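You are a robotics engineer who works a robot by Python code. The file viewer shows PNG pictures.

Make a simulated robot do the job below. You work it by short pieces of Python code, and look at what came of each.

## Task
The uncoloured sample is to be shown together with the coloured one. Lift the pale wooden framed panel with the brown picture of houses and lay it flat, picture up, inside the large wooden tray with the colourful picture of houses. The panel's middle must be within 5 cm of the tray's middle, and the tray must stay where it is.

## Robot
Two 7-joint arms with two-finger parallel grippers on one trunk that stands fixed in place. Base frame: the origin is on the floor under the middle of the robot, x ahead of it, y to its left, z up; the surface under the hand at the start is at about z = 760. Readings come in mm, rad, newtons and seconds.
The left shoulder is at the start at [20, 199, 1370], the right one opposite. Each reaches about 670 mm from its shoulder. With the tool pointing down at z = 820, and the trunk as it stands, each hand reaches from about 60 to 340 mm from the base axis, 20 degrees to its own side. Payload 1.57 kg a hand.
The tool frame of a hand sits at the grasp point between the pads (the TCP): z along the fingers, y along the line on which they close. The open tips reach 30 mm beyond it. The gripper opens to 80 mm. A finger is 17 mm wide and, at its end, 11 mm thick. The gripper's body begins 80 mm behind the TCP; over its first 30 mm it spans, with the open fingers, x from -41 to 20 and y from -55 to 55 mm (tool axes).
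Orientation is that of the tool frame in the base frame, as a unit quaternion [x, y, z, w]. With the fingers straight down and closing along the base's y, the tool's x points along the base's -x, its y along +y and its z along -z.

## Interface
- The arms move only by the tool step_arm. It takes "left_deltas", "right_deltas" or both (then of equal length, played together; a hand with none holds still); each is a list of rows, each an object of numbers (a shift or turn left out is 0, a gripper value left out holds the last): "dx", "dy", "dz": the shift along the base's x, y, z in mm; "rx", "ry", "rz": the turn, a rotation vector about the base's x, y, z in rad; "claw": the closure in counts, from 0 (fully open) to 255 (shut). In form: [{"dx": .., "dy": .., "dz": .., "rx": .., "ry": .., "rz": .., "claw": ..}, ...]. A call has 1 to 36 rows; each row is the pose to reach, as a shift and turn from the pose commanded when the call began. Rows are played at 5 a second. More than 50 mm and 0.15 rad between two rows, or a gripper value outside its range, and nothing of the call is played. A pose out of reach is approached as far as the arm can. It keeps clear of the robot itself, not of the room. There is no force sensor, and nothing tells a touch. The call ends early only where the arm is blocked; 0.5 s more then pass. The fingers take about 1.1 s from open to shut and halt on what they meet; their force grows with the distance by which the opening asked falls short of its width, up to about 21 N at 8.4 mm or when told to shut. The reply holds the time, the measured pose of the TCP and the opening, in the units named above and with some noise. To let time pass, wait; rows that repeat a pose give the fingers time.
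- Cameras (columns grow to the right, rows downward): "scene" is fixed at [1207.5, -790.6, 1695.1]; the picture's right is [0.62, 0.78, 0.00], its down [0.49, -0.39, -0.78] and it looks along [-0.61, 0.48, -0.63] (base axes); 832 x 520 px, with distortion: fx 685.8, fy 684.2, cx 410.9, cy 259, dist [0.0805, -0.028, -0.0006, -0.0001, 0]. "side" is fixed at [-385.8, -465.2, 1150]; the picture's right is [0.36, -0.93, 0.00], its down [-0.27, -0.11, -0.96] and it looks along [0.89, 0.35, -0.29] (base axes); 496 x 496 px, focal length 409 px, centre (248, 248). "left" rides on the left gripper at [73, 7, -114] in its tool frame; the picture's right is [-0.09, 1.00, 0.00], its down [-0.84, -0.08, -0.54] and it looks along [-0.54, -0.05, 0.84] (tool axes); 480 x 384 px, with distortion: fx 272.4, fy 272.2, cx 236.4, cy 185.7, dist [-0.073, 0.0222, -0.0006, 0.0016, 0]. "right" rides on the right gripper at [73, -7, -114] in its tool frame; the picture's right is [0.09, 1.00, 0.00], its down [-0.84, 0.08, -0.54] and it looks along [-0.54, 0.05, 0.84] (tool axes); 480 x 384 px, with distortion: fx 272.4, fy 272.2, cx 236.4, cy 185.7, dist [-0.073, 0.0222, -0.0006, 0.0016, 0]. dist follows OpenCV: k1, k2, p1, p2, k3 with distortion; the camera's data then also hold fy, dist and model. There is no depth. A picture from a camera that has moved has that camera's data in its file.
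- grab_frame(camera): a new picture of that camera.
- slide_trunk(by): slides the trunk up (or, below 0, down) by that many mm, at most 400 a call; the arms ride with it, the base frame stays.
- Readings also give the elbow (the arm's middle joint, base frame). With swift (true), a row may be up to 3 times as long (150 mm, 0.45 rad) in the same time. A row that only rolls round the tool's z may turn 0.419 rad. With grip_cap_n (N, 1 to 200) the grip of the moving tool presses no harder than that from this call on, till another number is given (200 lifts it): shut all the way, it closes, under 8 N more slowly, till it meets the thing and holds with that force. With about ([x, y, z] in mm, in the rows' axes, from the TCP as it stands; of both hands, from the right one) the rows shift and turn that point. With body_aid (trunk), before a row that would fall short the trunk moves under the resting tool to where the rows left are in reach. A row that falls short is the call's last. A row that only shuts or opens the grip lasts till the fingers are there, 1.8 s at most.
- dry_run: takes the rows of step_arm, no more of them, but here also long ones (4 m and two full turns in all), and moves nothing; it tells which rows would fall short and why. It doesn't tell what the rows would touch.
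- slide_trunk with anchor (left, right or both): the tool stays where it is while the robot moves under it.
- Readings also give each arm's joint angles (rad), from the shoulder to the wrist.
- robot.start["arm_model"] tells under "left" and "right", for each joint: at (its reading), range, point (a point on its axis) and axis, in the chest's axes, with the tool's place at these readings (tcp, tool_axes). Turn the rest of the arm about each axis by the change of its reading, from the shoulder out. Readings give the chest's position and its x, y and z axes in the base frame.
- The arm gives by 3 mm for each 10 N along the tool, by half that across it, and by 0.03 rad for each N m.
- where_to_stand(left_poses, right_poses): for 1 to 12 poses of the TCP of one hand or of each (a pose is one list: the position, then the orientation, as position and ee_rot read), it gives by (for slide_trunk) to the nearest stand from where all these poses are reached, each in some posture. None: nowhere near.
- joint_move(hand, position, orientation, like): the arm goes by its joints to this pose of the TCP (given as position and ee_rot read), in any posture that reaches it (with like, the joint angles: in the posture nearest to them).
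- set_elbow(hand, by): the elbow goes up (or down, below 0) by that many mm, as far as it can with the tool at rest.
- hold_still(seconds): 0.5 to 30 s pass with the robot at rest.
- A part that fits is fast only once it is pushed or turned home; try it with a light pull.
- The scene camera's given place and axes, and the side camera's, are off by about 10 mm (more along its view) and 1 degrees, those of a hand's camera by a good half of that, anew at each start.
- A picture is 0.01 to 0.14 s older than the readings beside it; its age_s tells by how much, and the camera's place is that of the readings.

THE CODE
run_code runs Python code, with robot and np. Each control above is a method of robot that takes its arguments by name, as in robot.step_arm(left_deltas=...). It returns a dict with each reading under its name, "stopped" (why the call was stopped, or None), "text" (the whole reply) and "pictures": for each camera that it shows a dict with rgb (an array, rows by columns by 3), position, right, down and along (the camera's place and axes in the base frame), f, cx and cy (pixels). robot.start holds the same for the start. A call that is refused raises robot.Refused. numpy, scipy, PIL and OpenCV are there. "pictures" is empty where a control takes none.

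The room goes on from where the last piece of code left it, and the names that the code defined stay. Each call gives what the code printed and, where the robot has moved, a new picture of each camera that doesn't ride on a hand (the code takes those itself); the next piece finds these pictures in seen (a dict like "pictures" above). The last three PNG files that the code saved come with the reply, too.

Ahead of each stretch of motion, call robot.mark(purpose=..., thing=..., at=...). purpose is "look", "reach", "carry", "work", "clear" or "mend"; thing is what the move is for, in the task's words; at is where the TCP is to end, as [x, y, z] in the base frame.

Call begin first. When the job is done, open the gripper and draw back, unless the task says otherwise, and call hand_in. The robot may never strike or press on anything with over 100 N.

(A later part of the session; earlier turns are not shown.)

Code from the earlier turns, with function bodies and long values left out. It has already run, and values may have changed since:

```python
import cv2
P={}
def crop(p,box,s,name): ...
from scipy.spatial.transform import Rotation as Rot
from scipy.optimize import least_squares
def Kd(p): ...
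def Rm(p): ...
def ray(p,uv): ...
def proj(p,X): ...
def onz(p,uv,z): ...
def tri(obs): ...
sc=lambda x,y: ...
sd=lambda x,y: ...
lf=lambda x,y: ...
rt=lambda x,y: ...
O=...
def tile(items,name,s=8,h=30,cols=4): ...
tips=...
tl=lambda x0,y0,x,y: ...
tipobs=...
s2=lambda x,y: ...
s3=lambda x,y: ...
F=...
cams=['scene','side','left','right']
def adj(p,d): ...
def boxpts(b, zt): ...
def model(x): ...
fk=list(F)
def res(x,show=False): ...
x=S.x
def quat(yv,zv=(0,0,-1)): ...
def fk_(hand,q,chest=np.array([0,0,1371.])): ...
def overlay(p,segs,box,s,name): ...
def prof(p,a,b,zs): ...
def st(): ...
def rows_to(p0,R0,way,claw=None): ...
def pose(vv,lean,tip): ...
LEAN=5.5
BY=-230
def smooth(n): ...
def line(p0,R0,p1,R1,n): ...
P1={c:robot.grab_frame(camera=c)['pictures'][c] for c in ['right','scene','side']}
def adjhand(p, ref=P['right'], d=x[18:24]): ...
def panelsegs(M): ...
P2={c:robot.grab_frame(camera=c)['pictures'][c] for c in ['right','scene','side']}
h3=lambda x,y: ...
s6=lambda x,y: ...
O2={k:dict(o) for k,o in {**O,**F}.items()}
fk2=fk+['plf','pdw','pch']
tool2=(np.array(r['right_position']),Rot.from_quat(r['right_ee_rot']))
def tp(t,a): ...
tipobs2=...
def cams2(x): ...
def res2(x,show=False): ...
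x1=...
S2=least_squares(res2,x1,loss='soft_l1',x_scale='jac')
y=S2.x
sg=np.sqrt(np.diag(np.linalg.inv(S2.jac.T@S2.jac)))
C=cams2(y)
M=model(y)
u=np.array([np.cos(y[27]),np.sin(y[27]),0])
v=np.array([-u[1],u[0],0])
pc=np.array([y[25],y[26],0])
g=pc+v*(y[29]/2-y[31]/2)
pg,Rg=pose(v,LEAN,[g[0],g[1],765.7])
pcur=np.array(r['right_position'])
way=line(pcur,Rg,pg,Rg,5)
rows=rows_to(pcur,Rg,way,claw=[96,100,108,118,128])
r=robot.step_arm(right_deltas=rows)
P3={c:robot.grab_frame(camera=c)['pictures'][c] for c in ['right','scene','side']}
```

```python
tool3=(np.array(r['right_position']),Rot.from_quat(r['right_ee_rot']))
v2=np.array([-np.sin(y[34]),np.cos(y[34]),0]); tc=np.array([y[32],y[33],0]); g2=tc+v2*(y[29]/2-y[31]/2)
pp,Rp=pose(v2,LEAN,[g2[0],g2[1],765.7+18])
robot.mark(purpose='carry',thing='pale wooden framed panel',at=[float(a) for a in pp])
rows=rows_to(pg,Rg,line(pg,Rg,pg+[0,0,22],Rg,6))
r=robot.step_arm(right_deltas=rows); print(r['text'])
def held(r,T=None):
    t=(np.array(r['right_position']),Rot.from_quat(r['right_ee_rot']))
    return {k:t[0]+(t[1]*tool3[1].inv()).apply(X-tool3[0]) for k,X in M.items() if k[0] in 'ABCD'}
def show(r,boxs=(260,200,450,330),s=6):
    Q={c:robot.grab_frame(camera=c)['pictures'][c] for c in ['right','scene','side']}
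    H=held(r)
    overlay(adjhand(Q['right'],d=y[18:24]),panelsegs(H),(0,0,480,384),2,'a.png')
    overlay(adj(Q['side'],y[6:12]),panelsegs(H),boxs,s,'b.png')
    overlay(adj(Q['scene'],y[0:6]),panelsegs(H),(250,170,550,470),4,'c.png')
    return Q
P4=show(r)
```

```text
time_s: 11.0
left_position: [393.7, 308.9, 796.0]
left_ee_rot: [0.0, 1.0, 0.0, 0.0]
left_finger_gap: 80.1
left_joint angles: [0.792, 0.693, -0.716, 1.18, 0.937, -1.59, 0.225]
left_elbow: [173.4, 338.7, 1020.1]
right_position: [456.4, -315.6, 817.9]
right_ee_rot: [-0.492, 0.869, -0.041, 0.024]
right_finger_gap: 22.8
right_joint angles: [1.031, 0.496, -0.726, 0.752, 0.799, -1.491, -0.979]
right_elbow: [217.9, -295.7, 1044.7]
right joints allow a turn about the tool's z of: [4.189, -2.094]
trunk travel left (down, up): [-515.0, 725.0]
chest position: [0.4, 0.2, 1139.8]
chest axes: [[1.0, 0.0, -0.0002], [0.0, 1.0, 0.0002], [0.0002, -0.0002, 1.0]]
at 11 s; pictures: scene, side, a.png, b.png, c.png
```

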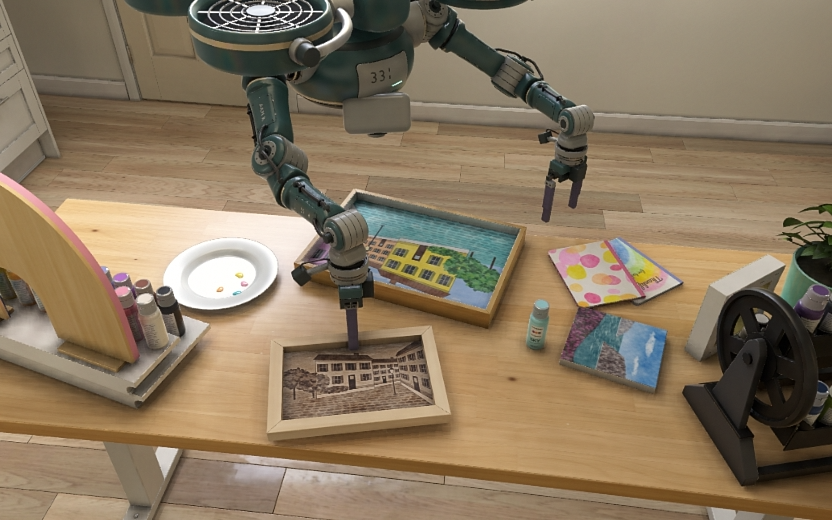

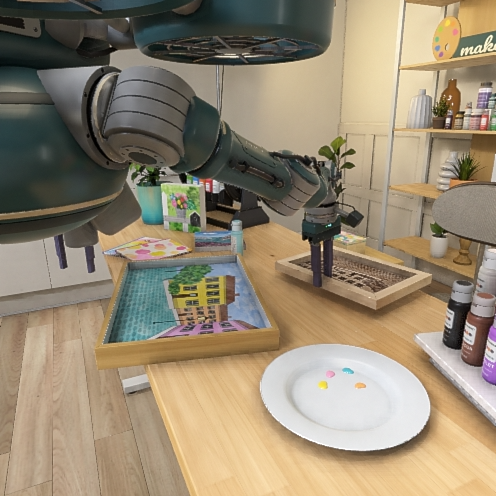

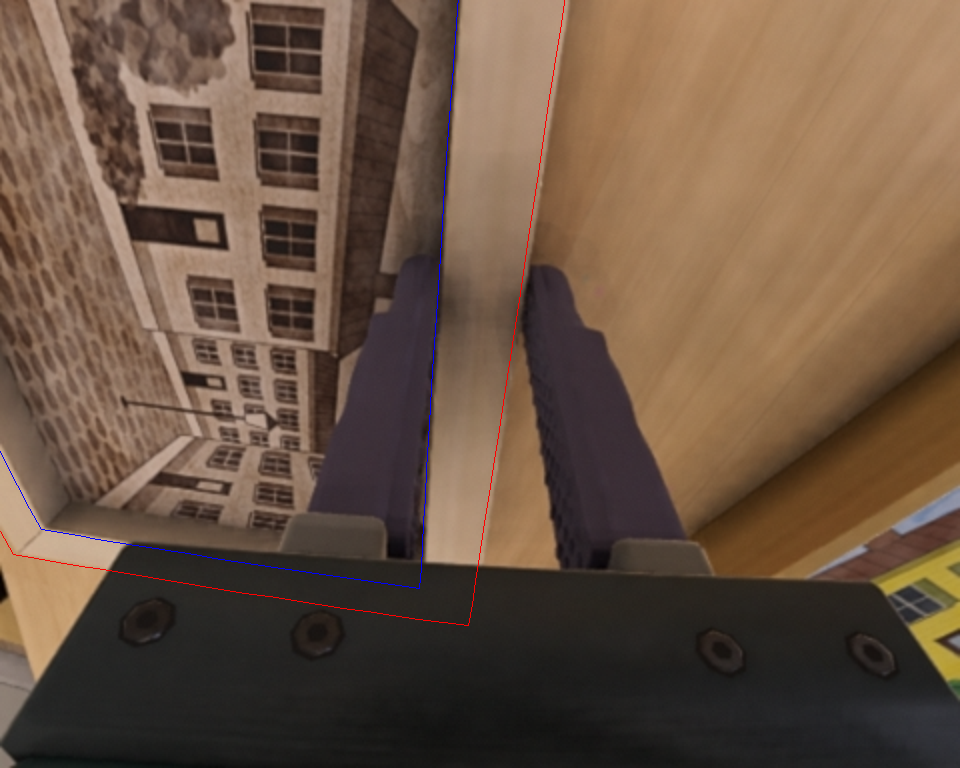

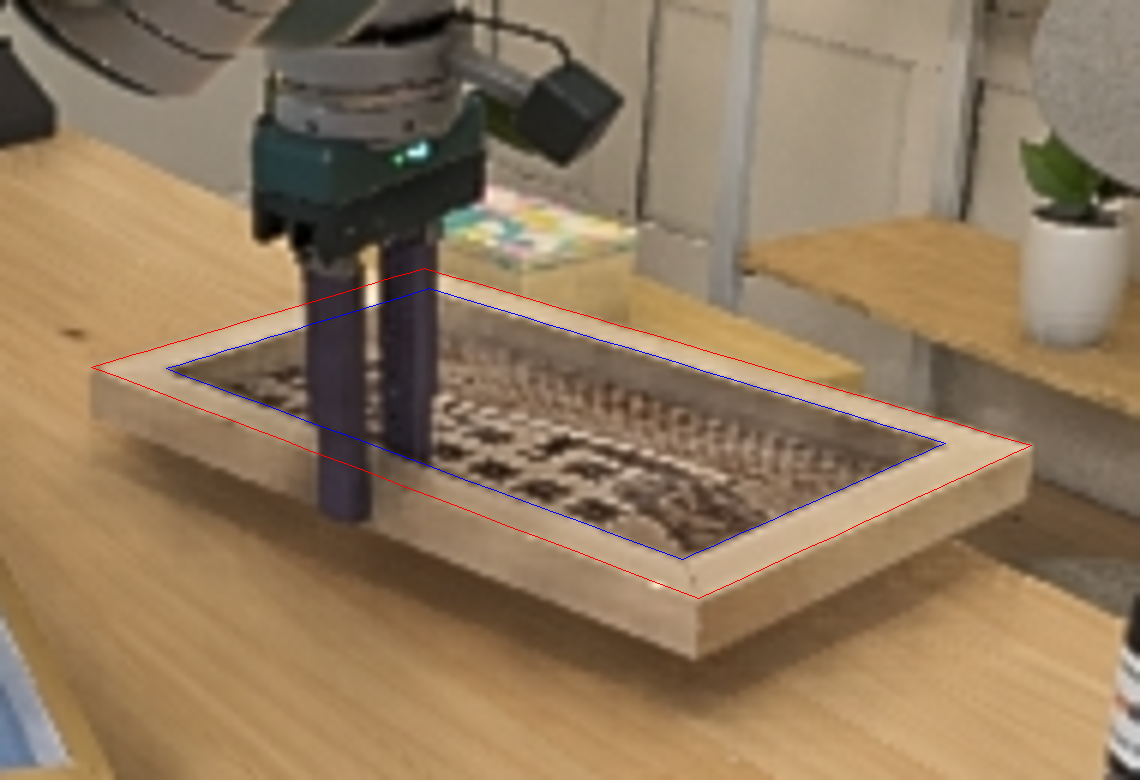

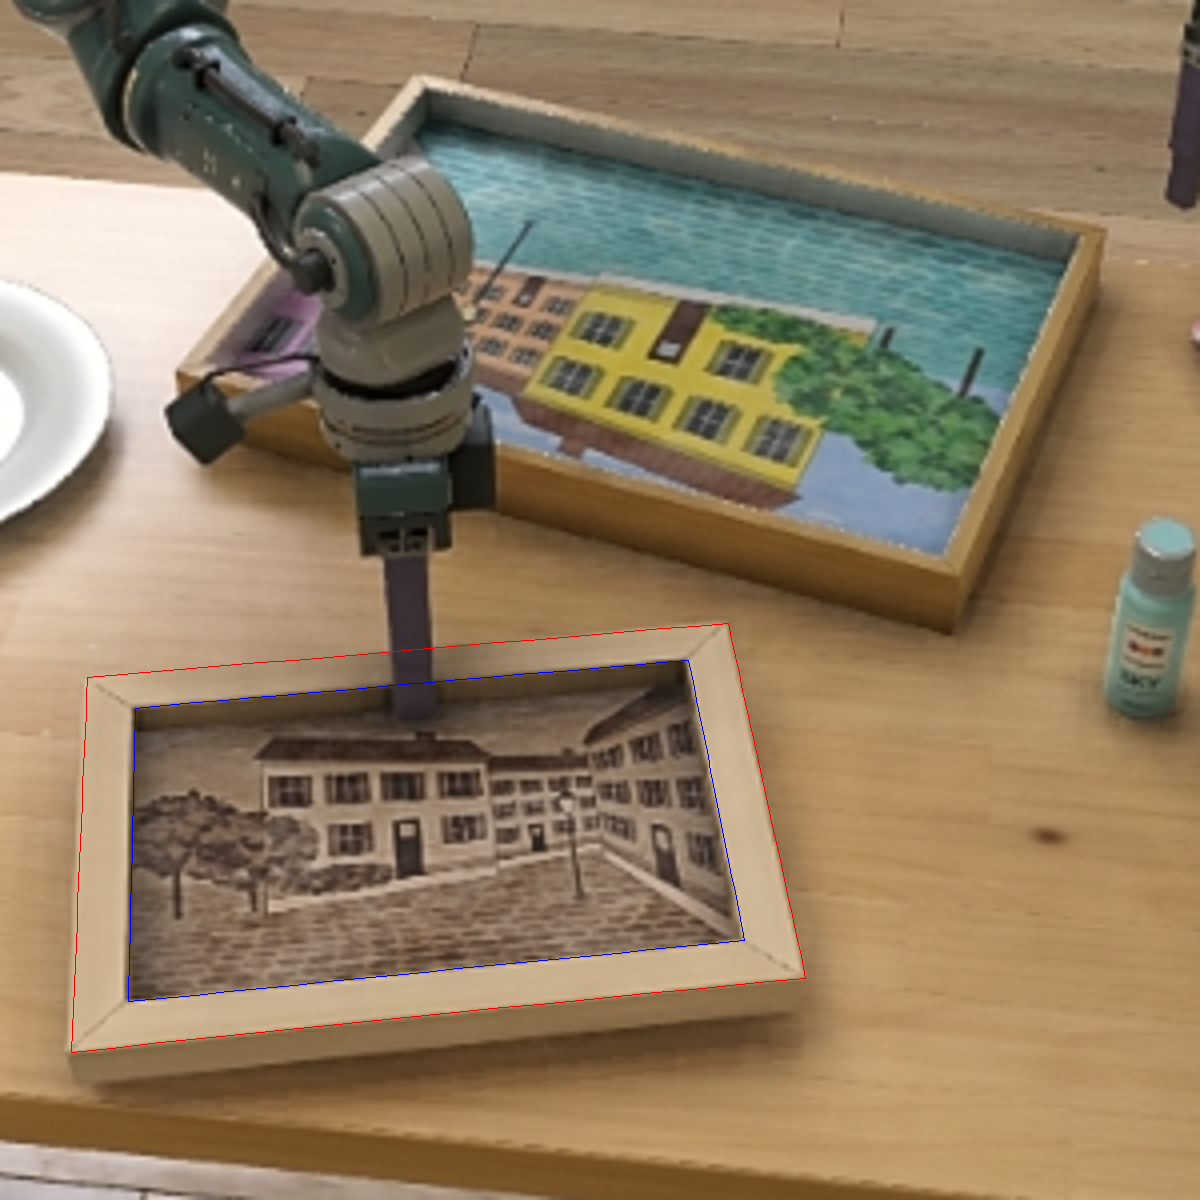

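```python
UP=65
ps=pg+[0,0,22+UP]
hover=pp+[0,0,32]
n=20
way=[]
rv=(Rp*Rg.inv()).as_rotvec()
for s in smooth(n):
    p=ps+(hover-ps)*s
    k=np.clip((s-0.8)/0.2,0,1); p[2]=ps[2]+(hover[2]-ps[2])*k*k*(3-2*k)
    way.append((p,Rot.from_rotvec(rv*s)*Rg))
rows=rows_to(ps,Rg,way)
d=robot.dry_run(right_deltas=rows+rows_to(ps,Rg,[(pp,Rp)])); print(d['text'],pp,hover)
if 'every row is in reach' in d['text']:
    r=robot.slide_trunk(by=UP); print(r['right_position'],r['right_finger_gap'],r['stopped'])
    if abs(r['right_finger_gap']-22.8)<1.5 and not r['stopped']:
        r=robot.step_arm(right_deltas=rows); print(r['text'])
    P5=show(r,(80,220,300,390),5)
```

```text
every row is in reach [262.077  22.41  813.562] [262.077  22.41  845.562]
[455.3, -316.4, 881.5] 22.8 None
time_s: 17.4
left_position: [392.9, 309.5, 861.1]
left_ee_rot: [0.0, 1.0, 0.0, 0.0]
left_finger_gap: 80.1
left_joint angles: [0.785, 0.686, -0.702, 1.178, 0.925, -1.593, 0.22]
left_elbow: [170.4, 337.6, 1084.7]
right_position: [261.3, 22.2, 846.1]
right_ee_rot: [-0.266, 0.963, -0.046, 0.012]
right_finger_gap: 0.2
right_joint angles: [0.806, 0.007, -1.36, 1.55, 0.728, -1.777, 0.853]
right_elbow: [196.7, -176.2, 1045.0]
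right joints allow a turn about the tool's z of: [2.618, -4.189]
trunk travel left (down, up): [-580.0, 660.0]
chest position: [-0.2, 0.1, 1205.7]
chest axes: [[1.0, 0.0, -0.0001], [0.0, 1.0, 0.0], [0.0001, 0.0, 1.0]]
at 17 s; pictures: scene, side, a.png, b.png, c.png
```

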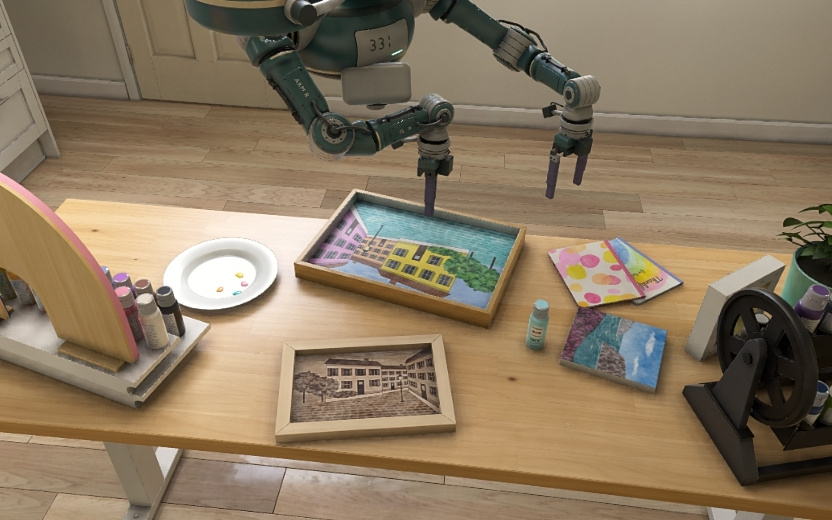

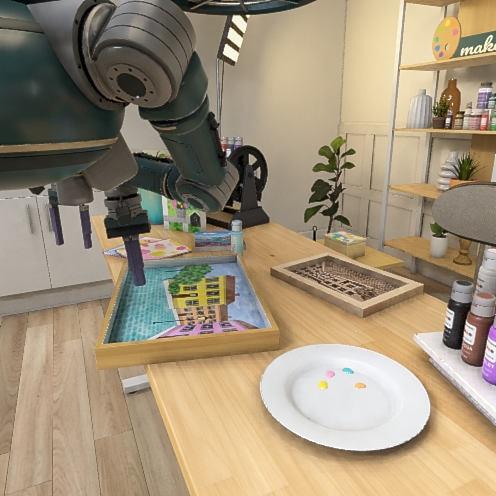

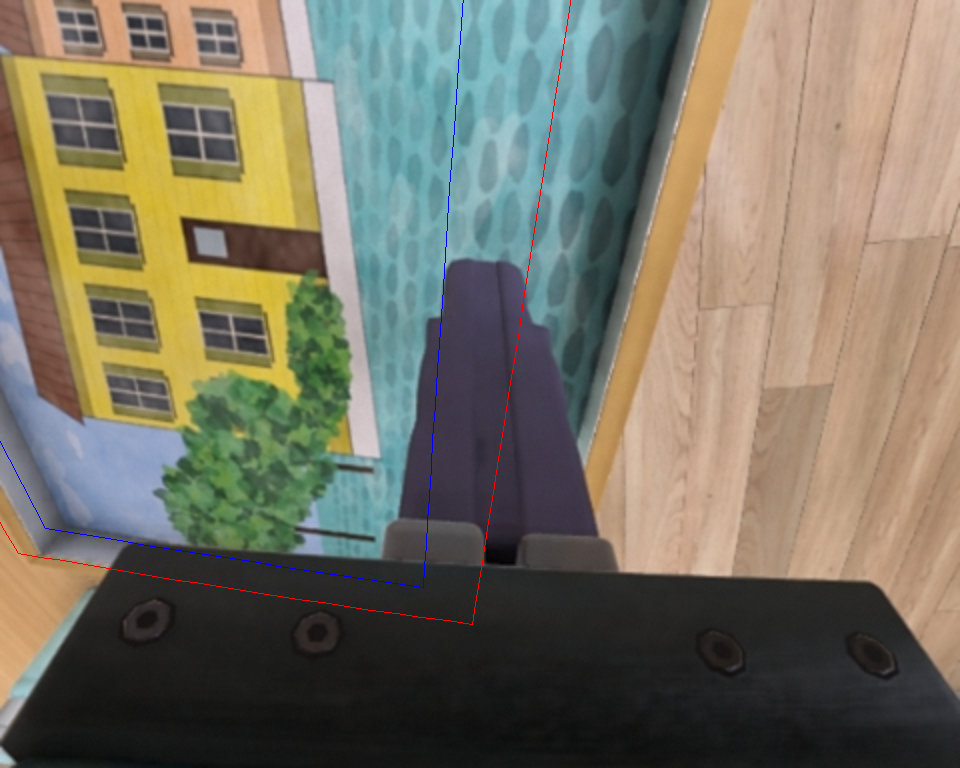

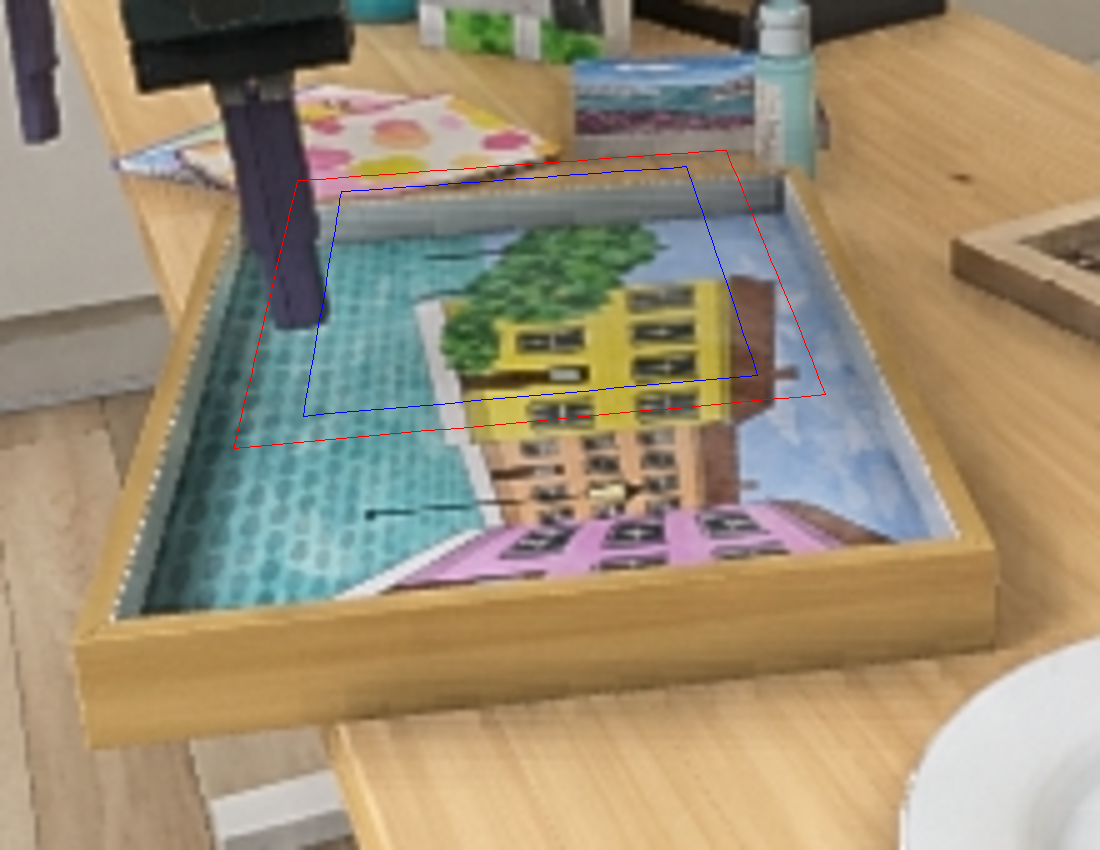

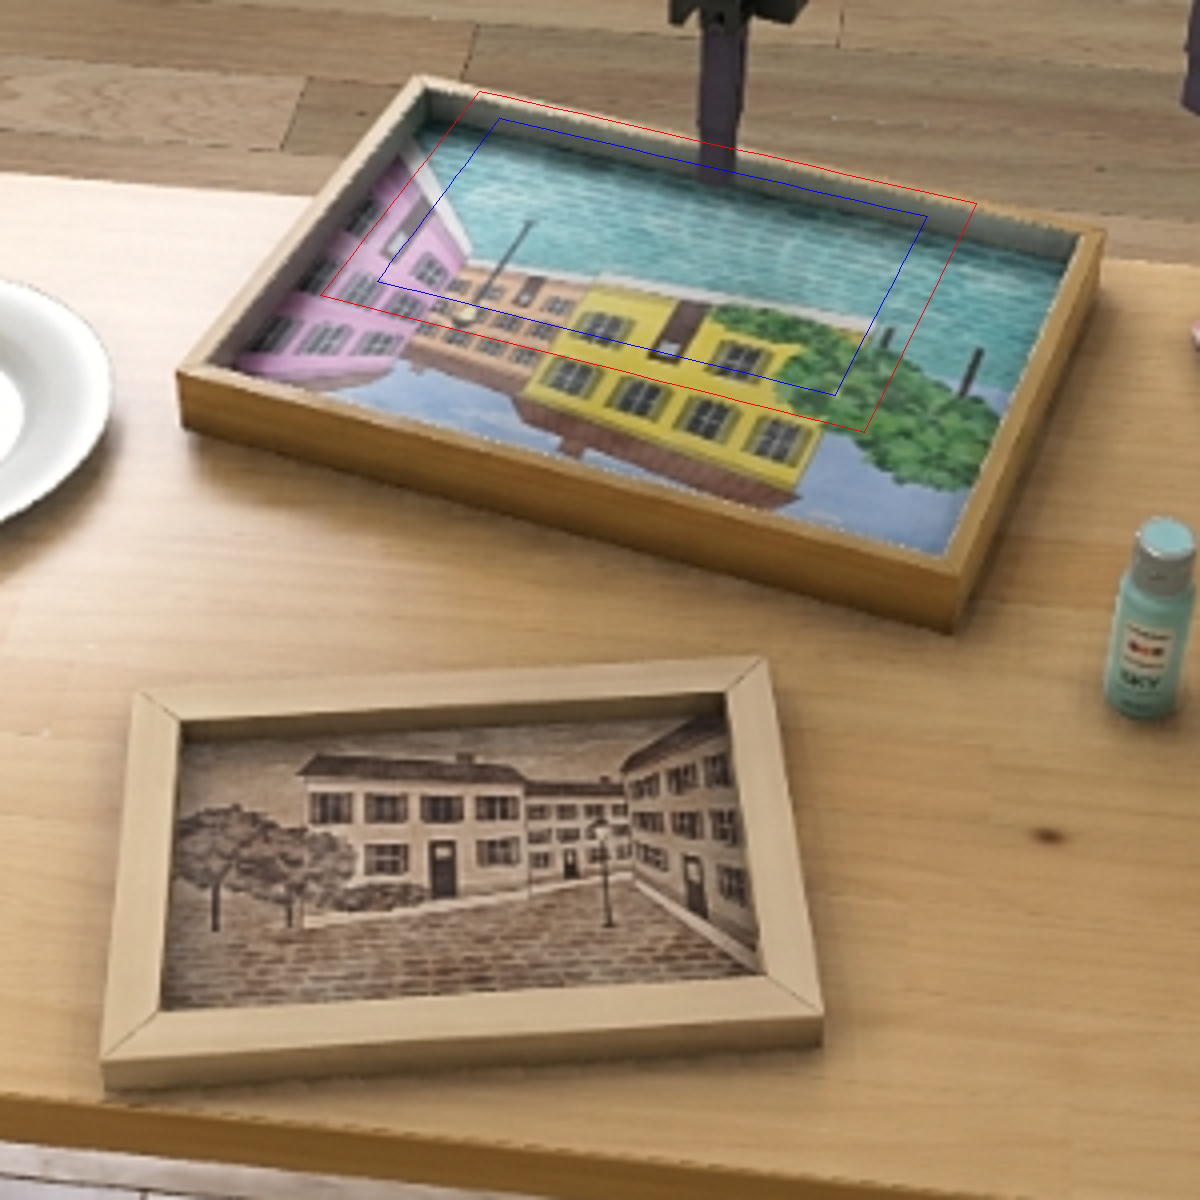

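```python
obs={'A':sc(135,691),'B':sc(766,657),'C':sc(822,1015),'D':sc(101,1058),'Ai':sc(181,721),'Bi':sc(726,692),'Ci':sc(763,974),'Di':sc(160,1010)}
def mod2(b):
    z=y.copy(); z[25:28]=b; return model(z)
S3=least_squares(lambda b:np.concatenate([proj(C['scene'],mod2(b)[k])[0]-uv for k,uv in obs.items()]),y[25:28]); b2=S3.x; print(b2,b2-y[25:28],np.abs(S3.fun).max())
M2=mod2(b2)
overlay(adj(P5['side'],y[6:12]),panelsegs(M2),(260,200,450,330),6,'b.png')
# relative motion of the panel in the hand camera between grasp and lift
def gray(p): return cv2.cvtColor(p['rgb'],cv2.COLOR_RGB2GRAY)
def track(pa,pb,mask,guess=None):
    ga,gb=gray(pa),gray(pb)
    f=cv2.goodFeaturesToTrack(ga,300,0.02,4,mask=mask)
    def nrm(g_):
        g_=g_.astype(np.float32); g_=g_-cv2.GaussianBlur(g_,(0,0),6); return np.clip(128+2*g_,0,255).astype(np.uint8)
    h,s,e=cv2.calcOpticalFlowPyrLK(nrm(ga),nrm(gb),f,None,winSize=(15,15),maxLevel=2)
    k=s[:,0]==1; return f[k,0],h[k,0]
mk=np.zeros((384,480),np.uint8); cv2.fillPoly(mk,[np.array([[5,5],[205,5],[185,130],[150,245],[45,245],[5,170]])],255)
c3=adjhand(P3['right'],d=y[18:24])
def relmotion(pa,pb,cam=c3,zf=765.4,gp=None):
    gp=np.array([g[0],g[1],773]) if gp is None else gp
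    f,h=track(pa,pb,mk); X=np.array([onz(cam,q,zf) for q in f]); B=np.array([u,v,[0,0,1]]).T
    s=least_squares(lambda w:(proj(cam,Rot.from_rotvec(B@w[3:]).apply(X-gp)+gp+B@w[:3])-h).ravel(),np.zeros(6),loss='soft_l1',f_scale=.2,x_scale='jac')
    return len(f),s.x[:3],np.degrees(s.x[3:]),np.median(np.abs(s.fun))
print('in hand (u,v,z mm; deg)',relmotion(P3['right'],P4['right']))
mg=np.zeros((384,480),np.uint8); mg[290:345,50:460]=255
f,h=track(P3['right'],P4['right'],mg); print('gripper body shift',np.median(h-f,axis=0))
print(r['right_joint angles'])
```

```text
[ 538.203 -349.215    0.98 ] [ 2.078 15.042 -0.05 ] 0.7027108825970458
in hand (u,v,z mm; deg) (300, array([ 0.007, -0.005, -0.005]), array([-0.155, -0.045,  0.034]), np.float64(0.019379965517984488))
gripper body shift [-0.03  0.03]
[0.806, 0.007, -1.36, 1.55, 0.728, -1.777, 0.853]
at 17 s; pictures: b.png
```

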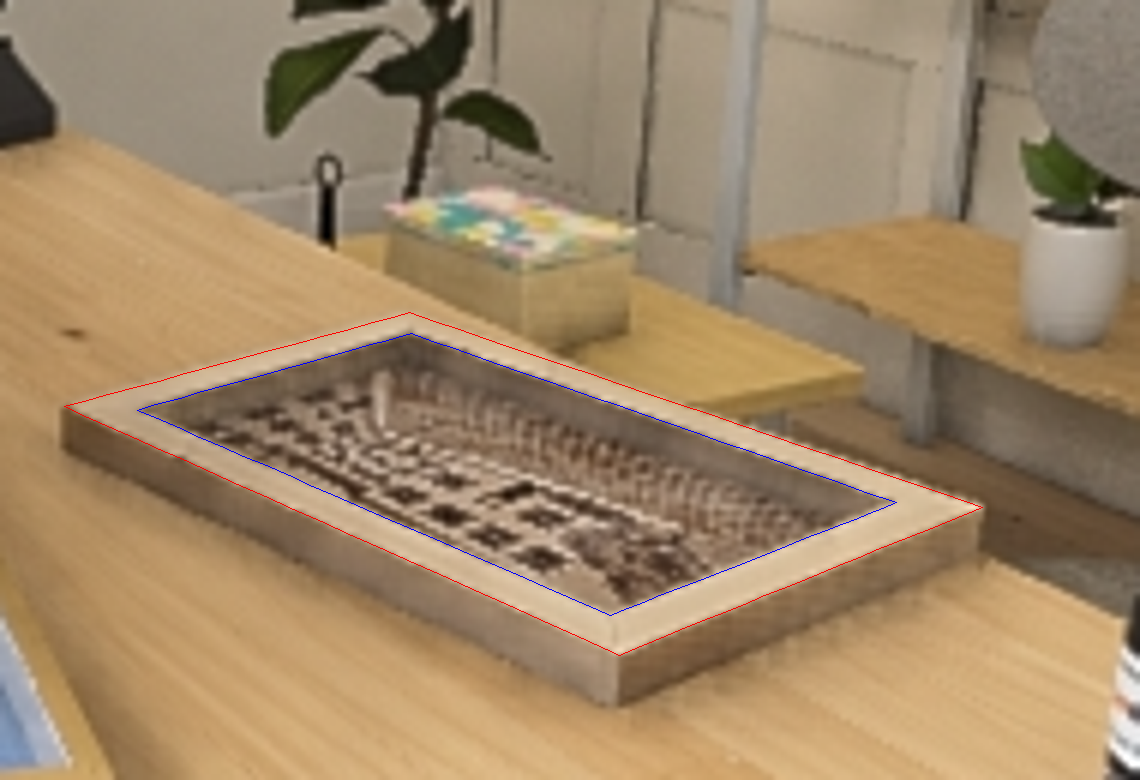

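```python
M=M2
u=np.array([np.cos(b2[2]),np.sin(b2[2]),0]); v=np.array([-u[1],u[0],0]); pc=np.array([b2[0],b2[1],0])
g=pc+v*(y[29]/2-y[31]/2); print(g)
LEAN=4.5; DN=-85
pg,Rg=pose(v,LEAN,[g[0],g[1],765.4])
pre=pg+[0,0,30-DN]
way=line(hover,Rp,pre,Rg,15)
rows=rows_to(hover,Rp,way,claw=[200,150,110]+[96]*12)
pp2,Rp2=pose(v2,LEAN,[g2[0],g2[1],765.4+18])
chk=[(pg+[0,0,-DN],Rg),(pg+[0,0,20-DN],Rg),((pg+pp2)/2+[0,0,50-DN],Rp2),(pp2+[0,0,40-DN],Rp2),(pp2+[0,0,-DN],Rp2)]
d=robot.dry_run(right_deltas=rows+rows_to(hover,Rp,chk)); print(d['text'])
```

```text
[ 462.629 -298.505    0.   ]
right hand would fall short: row 19, 20 (row 19: the arm would meet the robot's body; short by 13.0 mm and 0.0 rad; another posture of the arm reaches the last pose; with body_aid the robot looks for a place from which the rows are in reach)
at 17 s; pictures: scene, side
```

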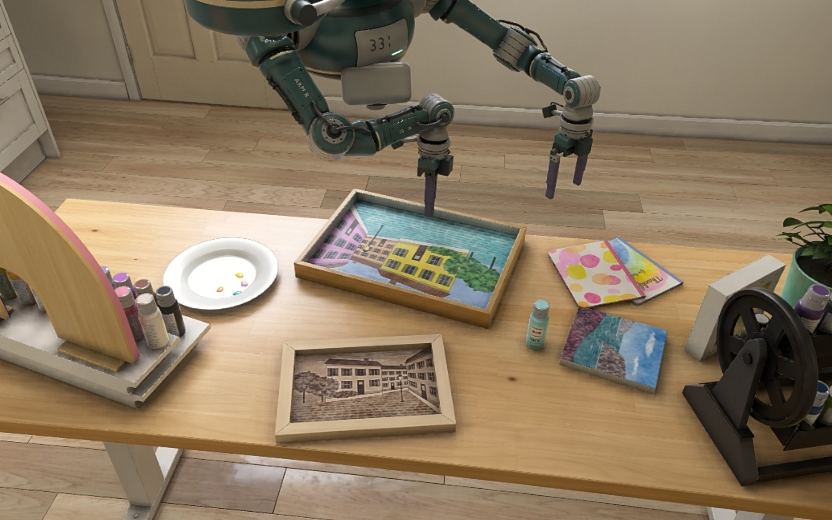

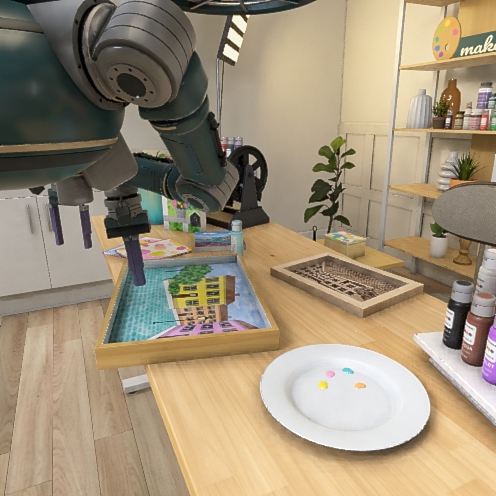

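```python
for lean,dn,up in [(5.5,-60,0),(5.5,-65,0),(5,-70,0),(4.5,-85,40),(4.5,-85,55),(4.5,-75,50)]:
    pg_,Rg_=pose(v,lean,[g[0],g[1],765.4]); pp_,Rp_=pose(v2,lean,[g2[0],g2[1],765.4+18])
    rows_=rows_to(hover,Rp,line(hover,Rp,pg_+[0,0,30-dn],Rg_,15))
    o=np.array([0,0,-dn-up])
    chk=[(pg_+[0,0,-dn],Rg_),(pg_+[0,0,15-dn],Rg_),(np.array([416,-221,811-dn]),Rp_),((pg_+pp_)/2+[0,0,50]+o,Rp_),(pp_+[0,0,40]+o,Rp_),(pp_+o,Rp_),(pp_+[0,0,45]+o,Rp_)]
    print(lean,dn,up,robot.dry_run(right_deltas=rows_+rows_to(hover,Rp,chk))['text'])
```

```text
5.5 -60 0 right hand would fall short: row 20, 22 (row 20: the arm would meet the robot's body; short by 8.0 mm and 0.0 rad; the last pose is in reach with the trunk moved by 50.0 mm; with body_aid the robot looks for a place from which the rows are in reach)
5.5 -65 0 right hand would fall short: row 20, 22 (row 20: the arm would meet the robot's body; short by 10.0 mm and 0.0 rad; the last pose is in reach with the trunk moved by 50.0 mm; with body_aid the robot looks for a place from which the rows are in reach)
5 -70 0 right hand would fall short: row 20, 22 (row 20: the arm would meet the robot's body; short by 11.0 mm and 0.0 rad; the last pose is in reach with the trunk moved by -50.0 mm; with body_aid the robot looks for a place from which the rows are in reach)
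4.5 -85 40 every row is in reach
4.5 -85 55 every row is in reach
4.5 -75 50 every row is in reach
at 17 s; pictures: scene, side
```

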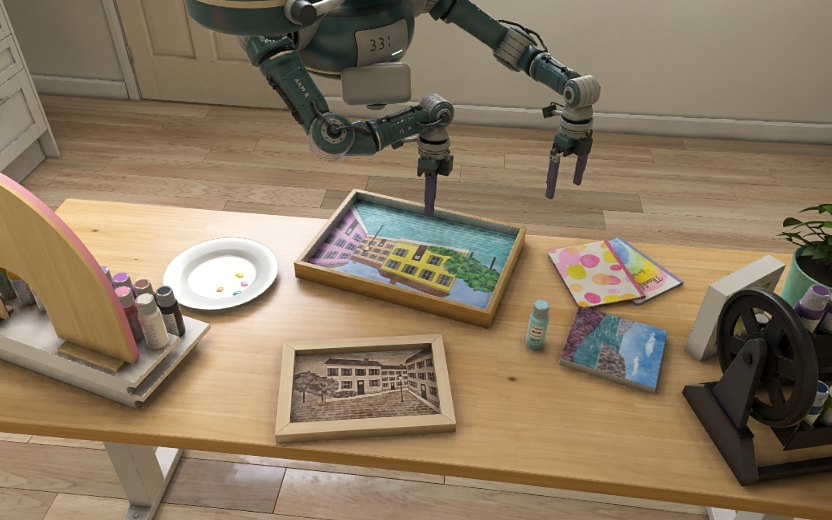

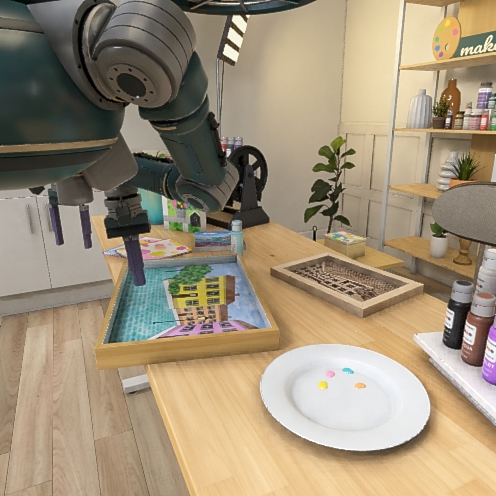

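```python
LEAN=4.5; DN=-75
pg,Rg=pose(v,LEAN,[g[0],g[1],765.4])
pre=pg+[0,0,30-DN]
rows=rows_to(hover,Rp,line(hover,Rp,pre,Rg,15),claw=[210,165,125]+[100]*12)
robot.mark(purpose='mend',thing='pale wooden framed panel',at=[float(a) for a in pg])
r=robot.step_arm(right_deltas=rows); print(r['right_position'],pre,r['stopped'])
if not r['stopped']:
    r=robot.slide_trunk(by=DN); print(r['text'])
P6={c:robot.grab_frame(camera=c)['pictures'][c] for c in ['right','scene','side']}
overlay(adjhand(P6['right'],d=y[18:24]),panelsegs(M),(0,0,480,384),3,'a.png')
```

```text
[461.6, -298.3, 900.6] [ 460.675 -297.193  900.308] None
time_s: 22.2
left_position: [392.9, 310.1, 788.2]
left_ee_rot: [0.0, 1.0, 0.0, 0.001]
left_finger_gap: 80.1
left_joint angles: [0.792, 0.693, -0.714, 1.183, 0.937, -1.592, 0.227]
left_elbow: [174.8, 336.2, 1005.0]
right_position: [460.7, -296.9, 827.3]
right_ee_rot: [-0.469, 0.882, -0.036, 0.018]
right_finger_gap: 48.8
right_joint angles: [1.201, 0.538, -1.14, 0.761, 1.129, -1.44, -0.803]
right_elbow: [226.7, -301.9, 1061.6]
trunk travel left (down, up): [-505.0, 735.0]
chest position: [0.8, -0.5, 1131.5]
chest axes: [[1.0, 0.0, 0.0001], [0.0, 1.0, 0.0], [-0.0001, 0.0, 1.0]]
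at 22 s; pictures: scene, side, a.png
```

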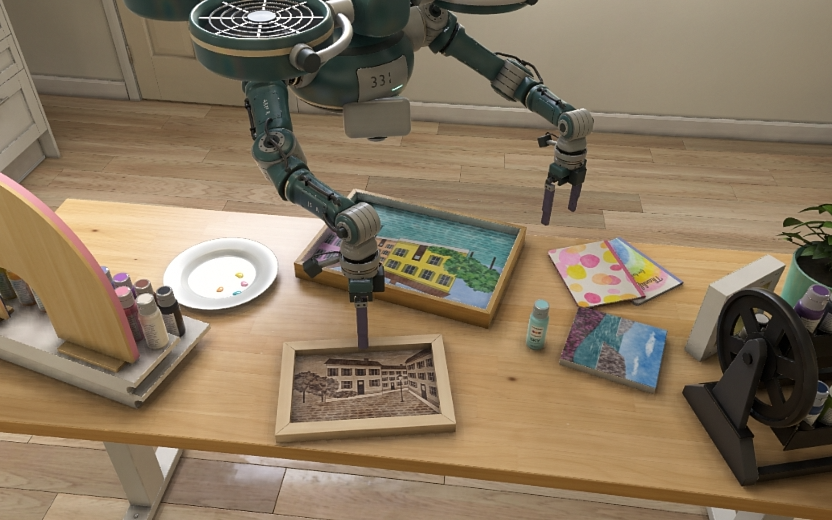

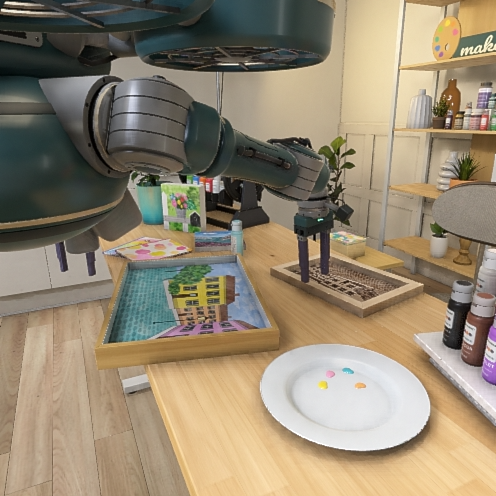

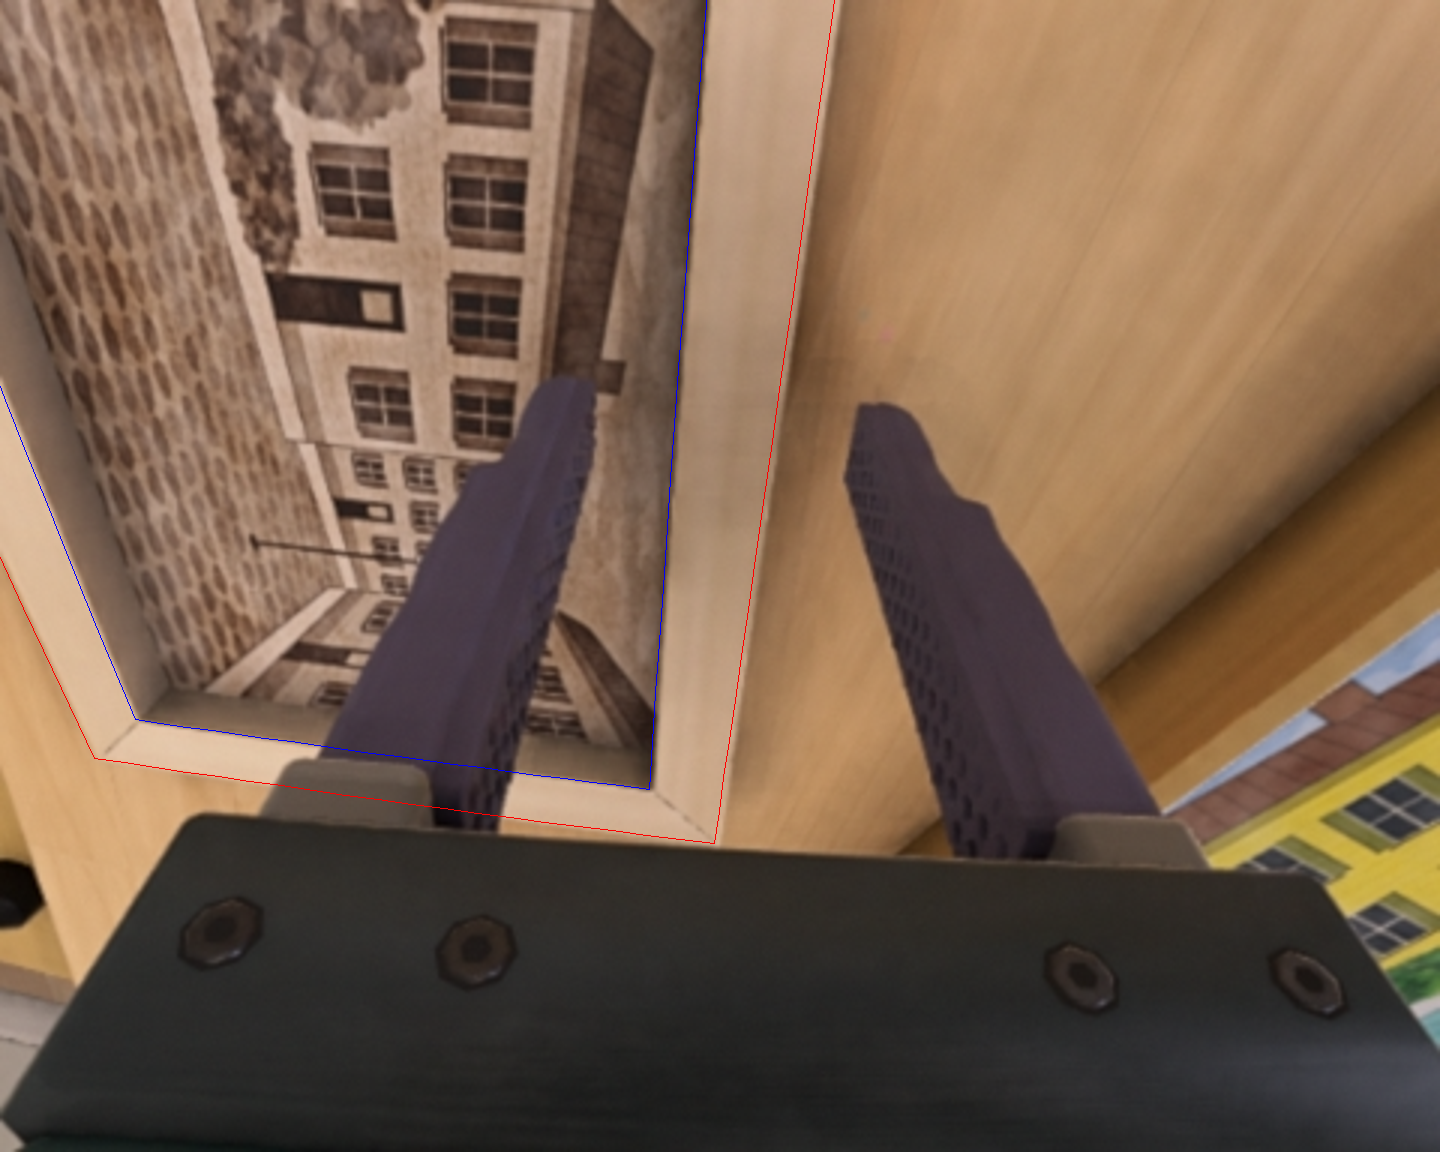

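```python
pa=pre+[0,0,DN]; pg=pg+[0,0,-0.5]
rows=rows_to(pa,Rg,line(pa,Rg,pg,Rg,4),claw=[104,112,122,130]); rows.append(dict(rows[-1],claw=255))
robot.mark(purpose='mend',thing='pale wooden framed panel',at=[float(a) for a in pg])
r=robot.step_arm(right_deltas=rows,grip_cap_n=200); print(r['right_position'],pg,r['right_finger_gap'],r['stopped'])
tool3=(np.array(r['right_position']),Rot.from_quat(r['right_ee_rot']))
P7={c:robot.grab_frame(camera=c)['pictures'][c] for c in ['right']}
c7=adjhand(P7['right'],d=y[18:24])
pp,Rp=pose(v2,LEAN,[g2[0],g2[1],764.9+18])
if 20<r['right_finger_gap']<25:
    p1=np.array([420,-226,pg[2]+14]); R1=Rot.from_rotvec((Rp*Rg.inv()).as_rotvec()*0.7)*Rg
    n=18; t=np.arange(1,n+1)/n
    mj=lambda t:(lambda k:k**3*(10-15*k+6*k*k))(np.clip(t,0,1))
    rv=(R1*Rg.inv()).as_rotvec(); way=[]
    for ti in t:
        s=mj((ti-0.15)/0.85); p=pg+(p1-pg)*s; p[2]=pg[2]+14*mj(ti/0.33)
        way.append((p,Rot.from_rotvec(rv*s)*Rg))
    robot.mark(purpose='carry',thing='pale wooden framed panel',at=[float(a) for a in pp])
    r=robot.step_arm(right_deltas=rows_to(pg,Rg,way,claw=255)); print(r['text'])
    P8=show(r,(200,200,450,350),5)
    print('in hand',relmotion(P7['right'],P8['right'],cam=c7))
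```

```text
[461.2, -298.3, 795.9] [ 460.675 -297.193  794.808] 22.8 None
time_s: 28.0
left_position: [392.6, 308.7, 786.2]
left_ee_rot: [0.0, 1.0, 0.0, 0.0]
left_finger_gap: 80.1
left_joint angles: [0.792, 0.691, -0.716, 1.176, 0.935, -1.588, 0.223]
left_elbow: [173.8, 338.5, 1008.2]
right_position: [419.7, -227.3, 808.5]
right_ee_rot: [-0.329, 0.943, -0.036, 0.013]
right_finger_gap: 22.6
right_joint angles: [1.044, 0.579, -1.119, 1.229, 1.037, -1.543, -0.117]
right_elbow: [208.6, -312.2, 1031.9]
right joints allow a turn about the tool's z of: [4.014, -2.967]
trunk travel left (down, up): [-505.0, 735.0]
chest position: [0.5, -0.4, 1131.5]
chest axes: [[1.0, 0.0, -0.0002], [0.0, 1.0, 0.0001], [0.0002, -0.0001, 1.0]]
in hand (300, array([ 0.011,  0.016, -0.006]), array([-0.193, -0.036,  0.046]), np.float64(0.01862707865263502))
at 28 s; pictures: scene, side, a.png, b.png, c.png
```

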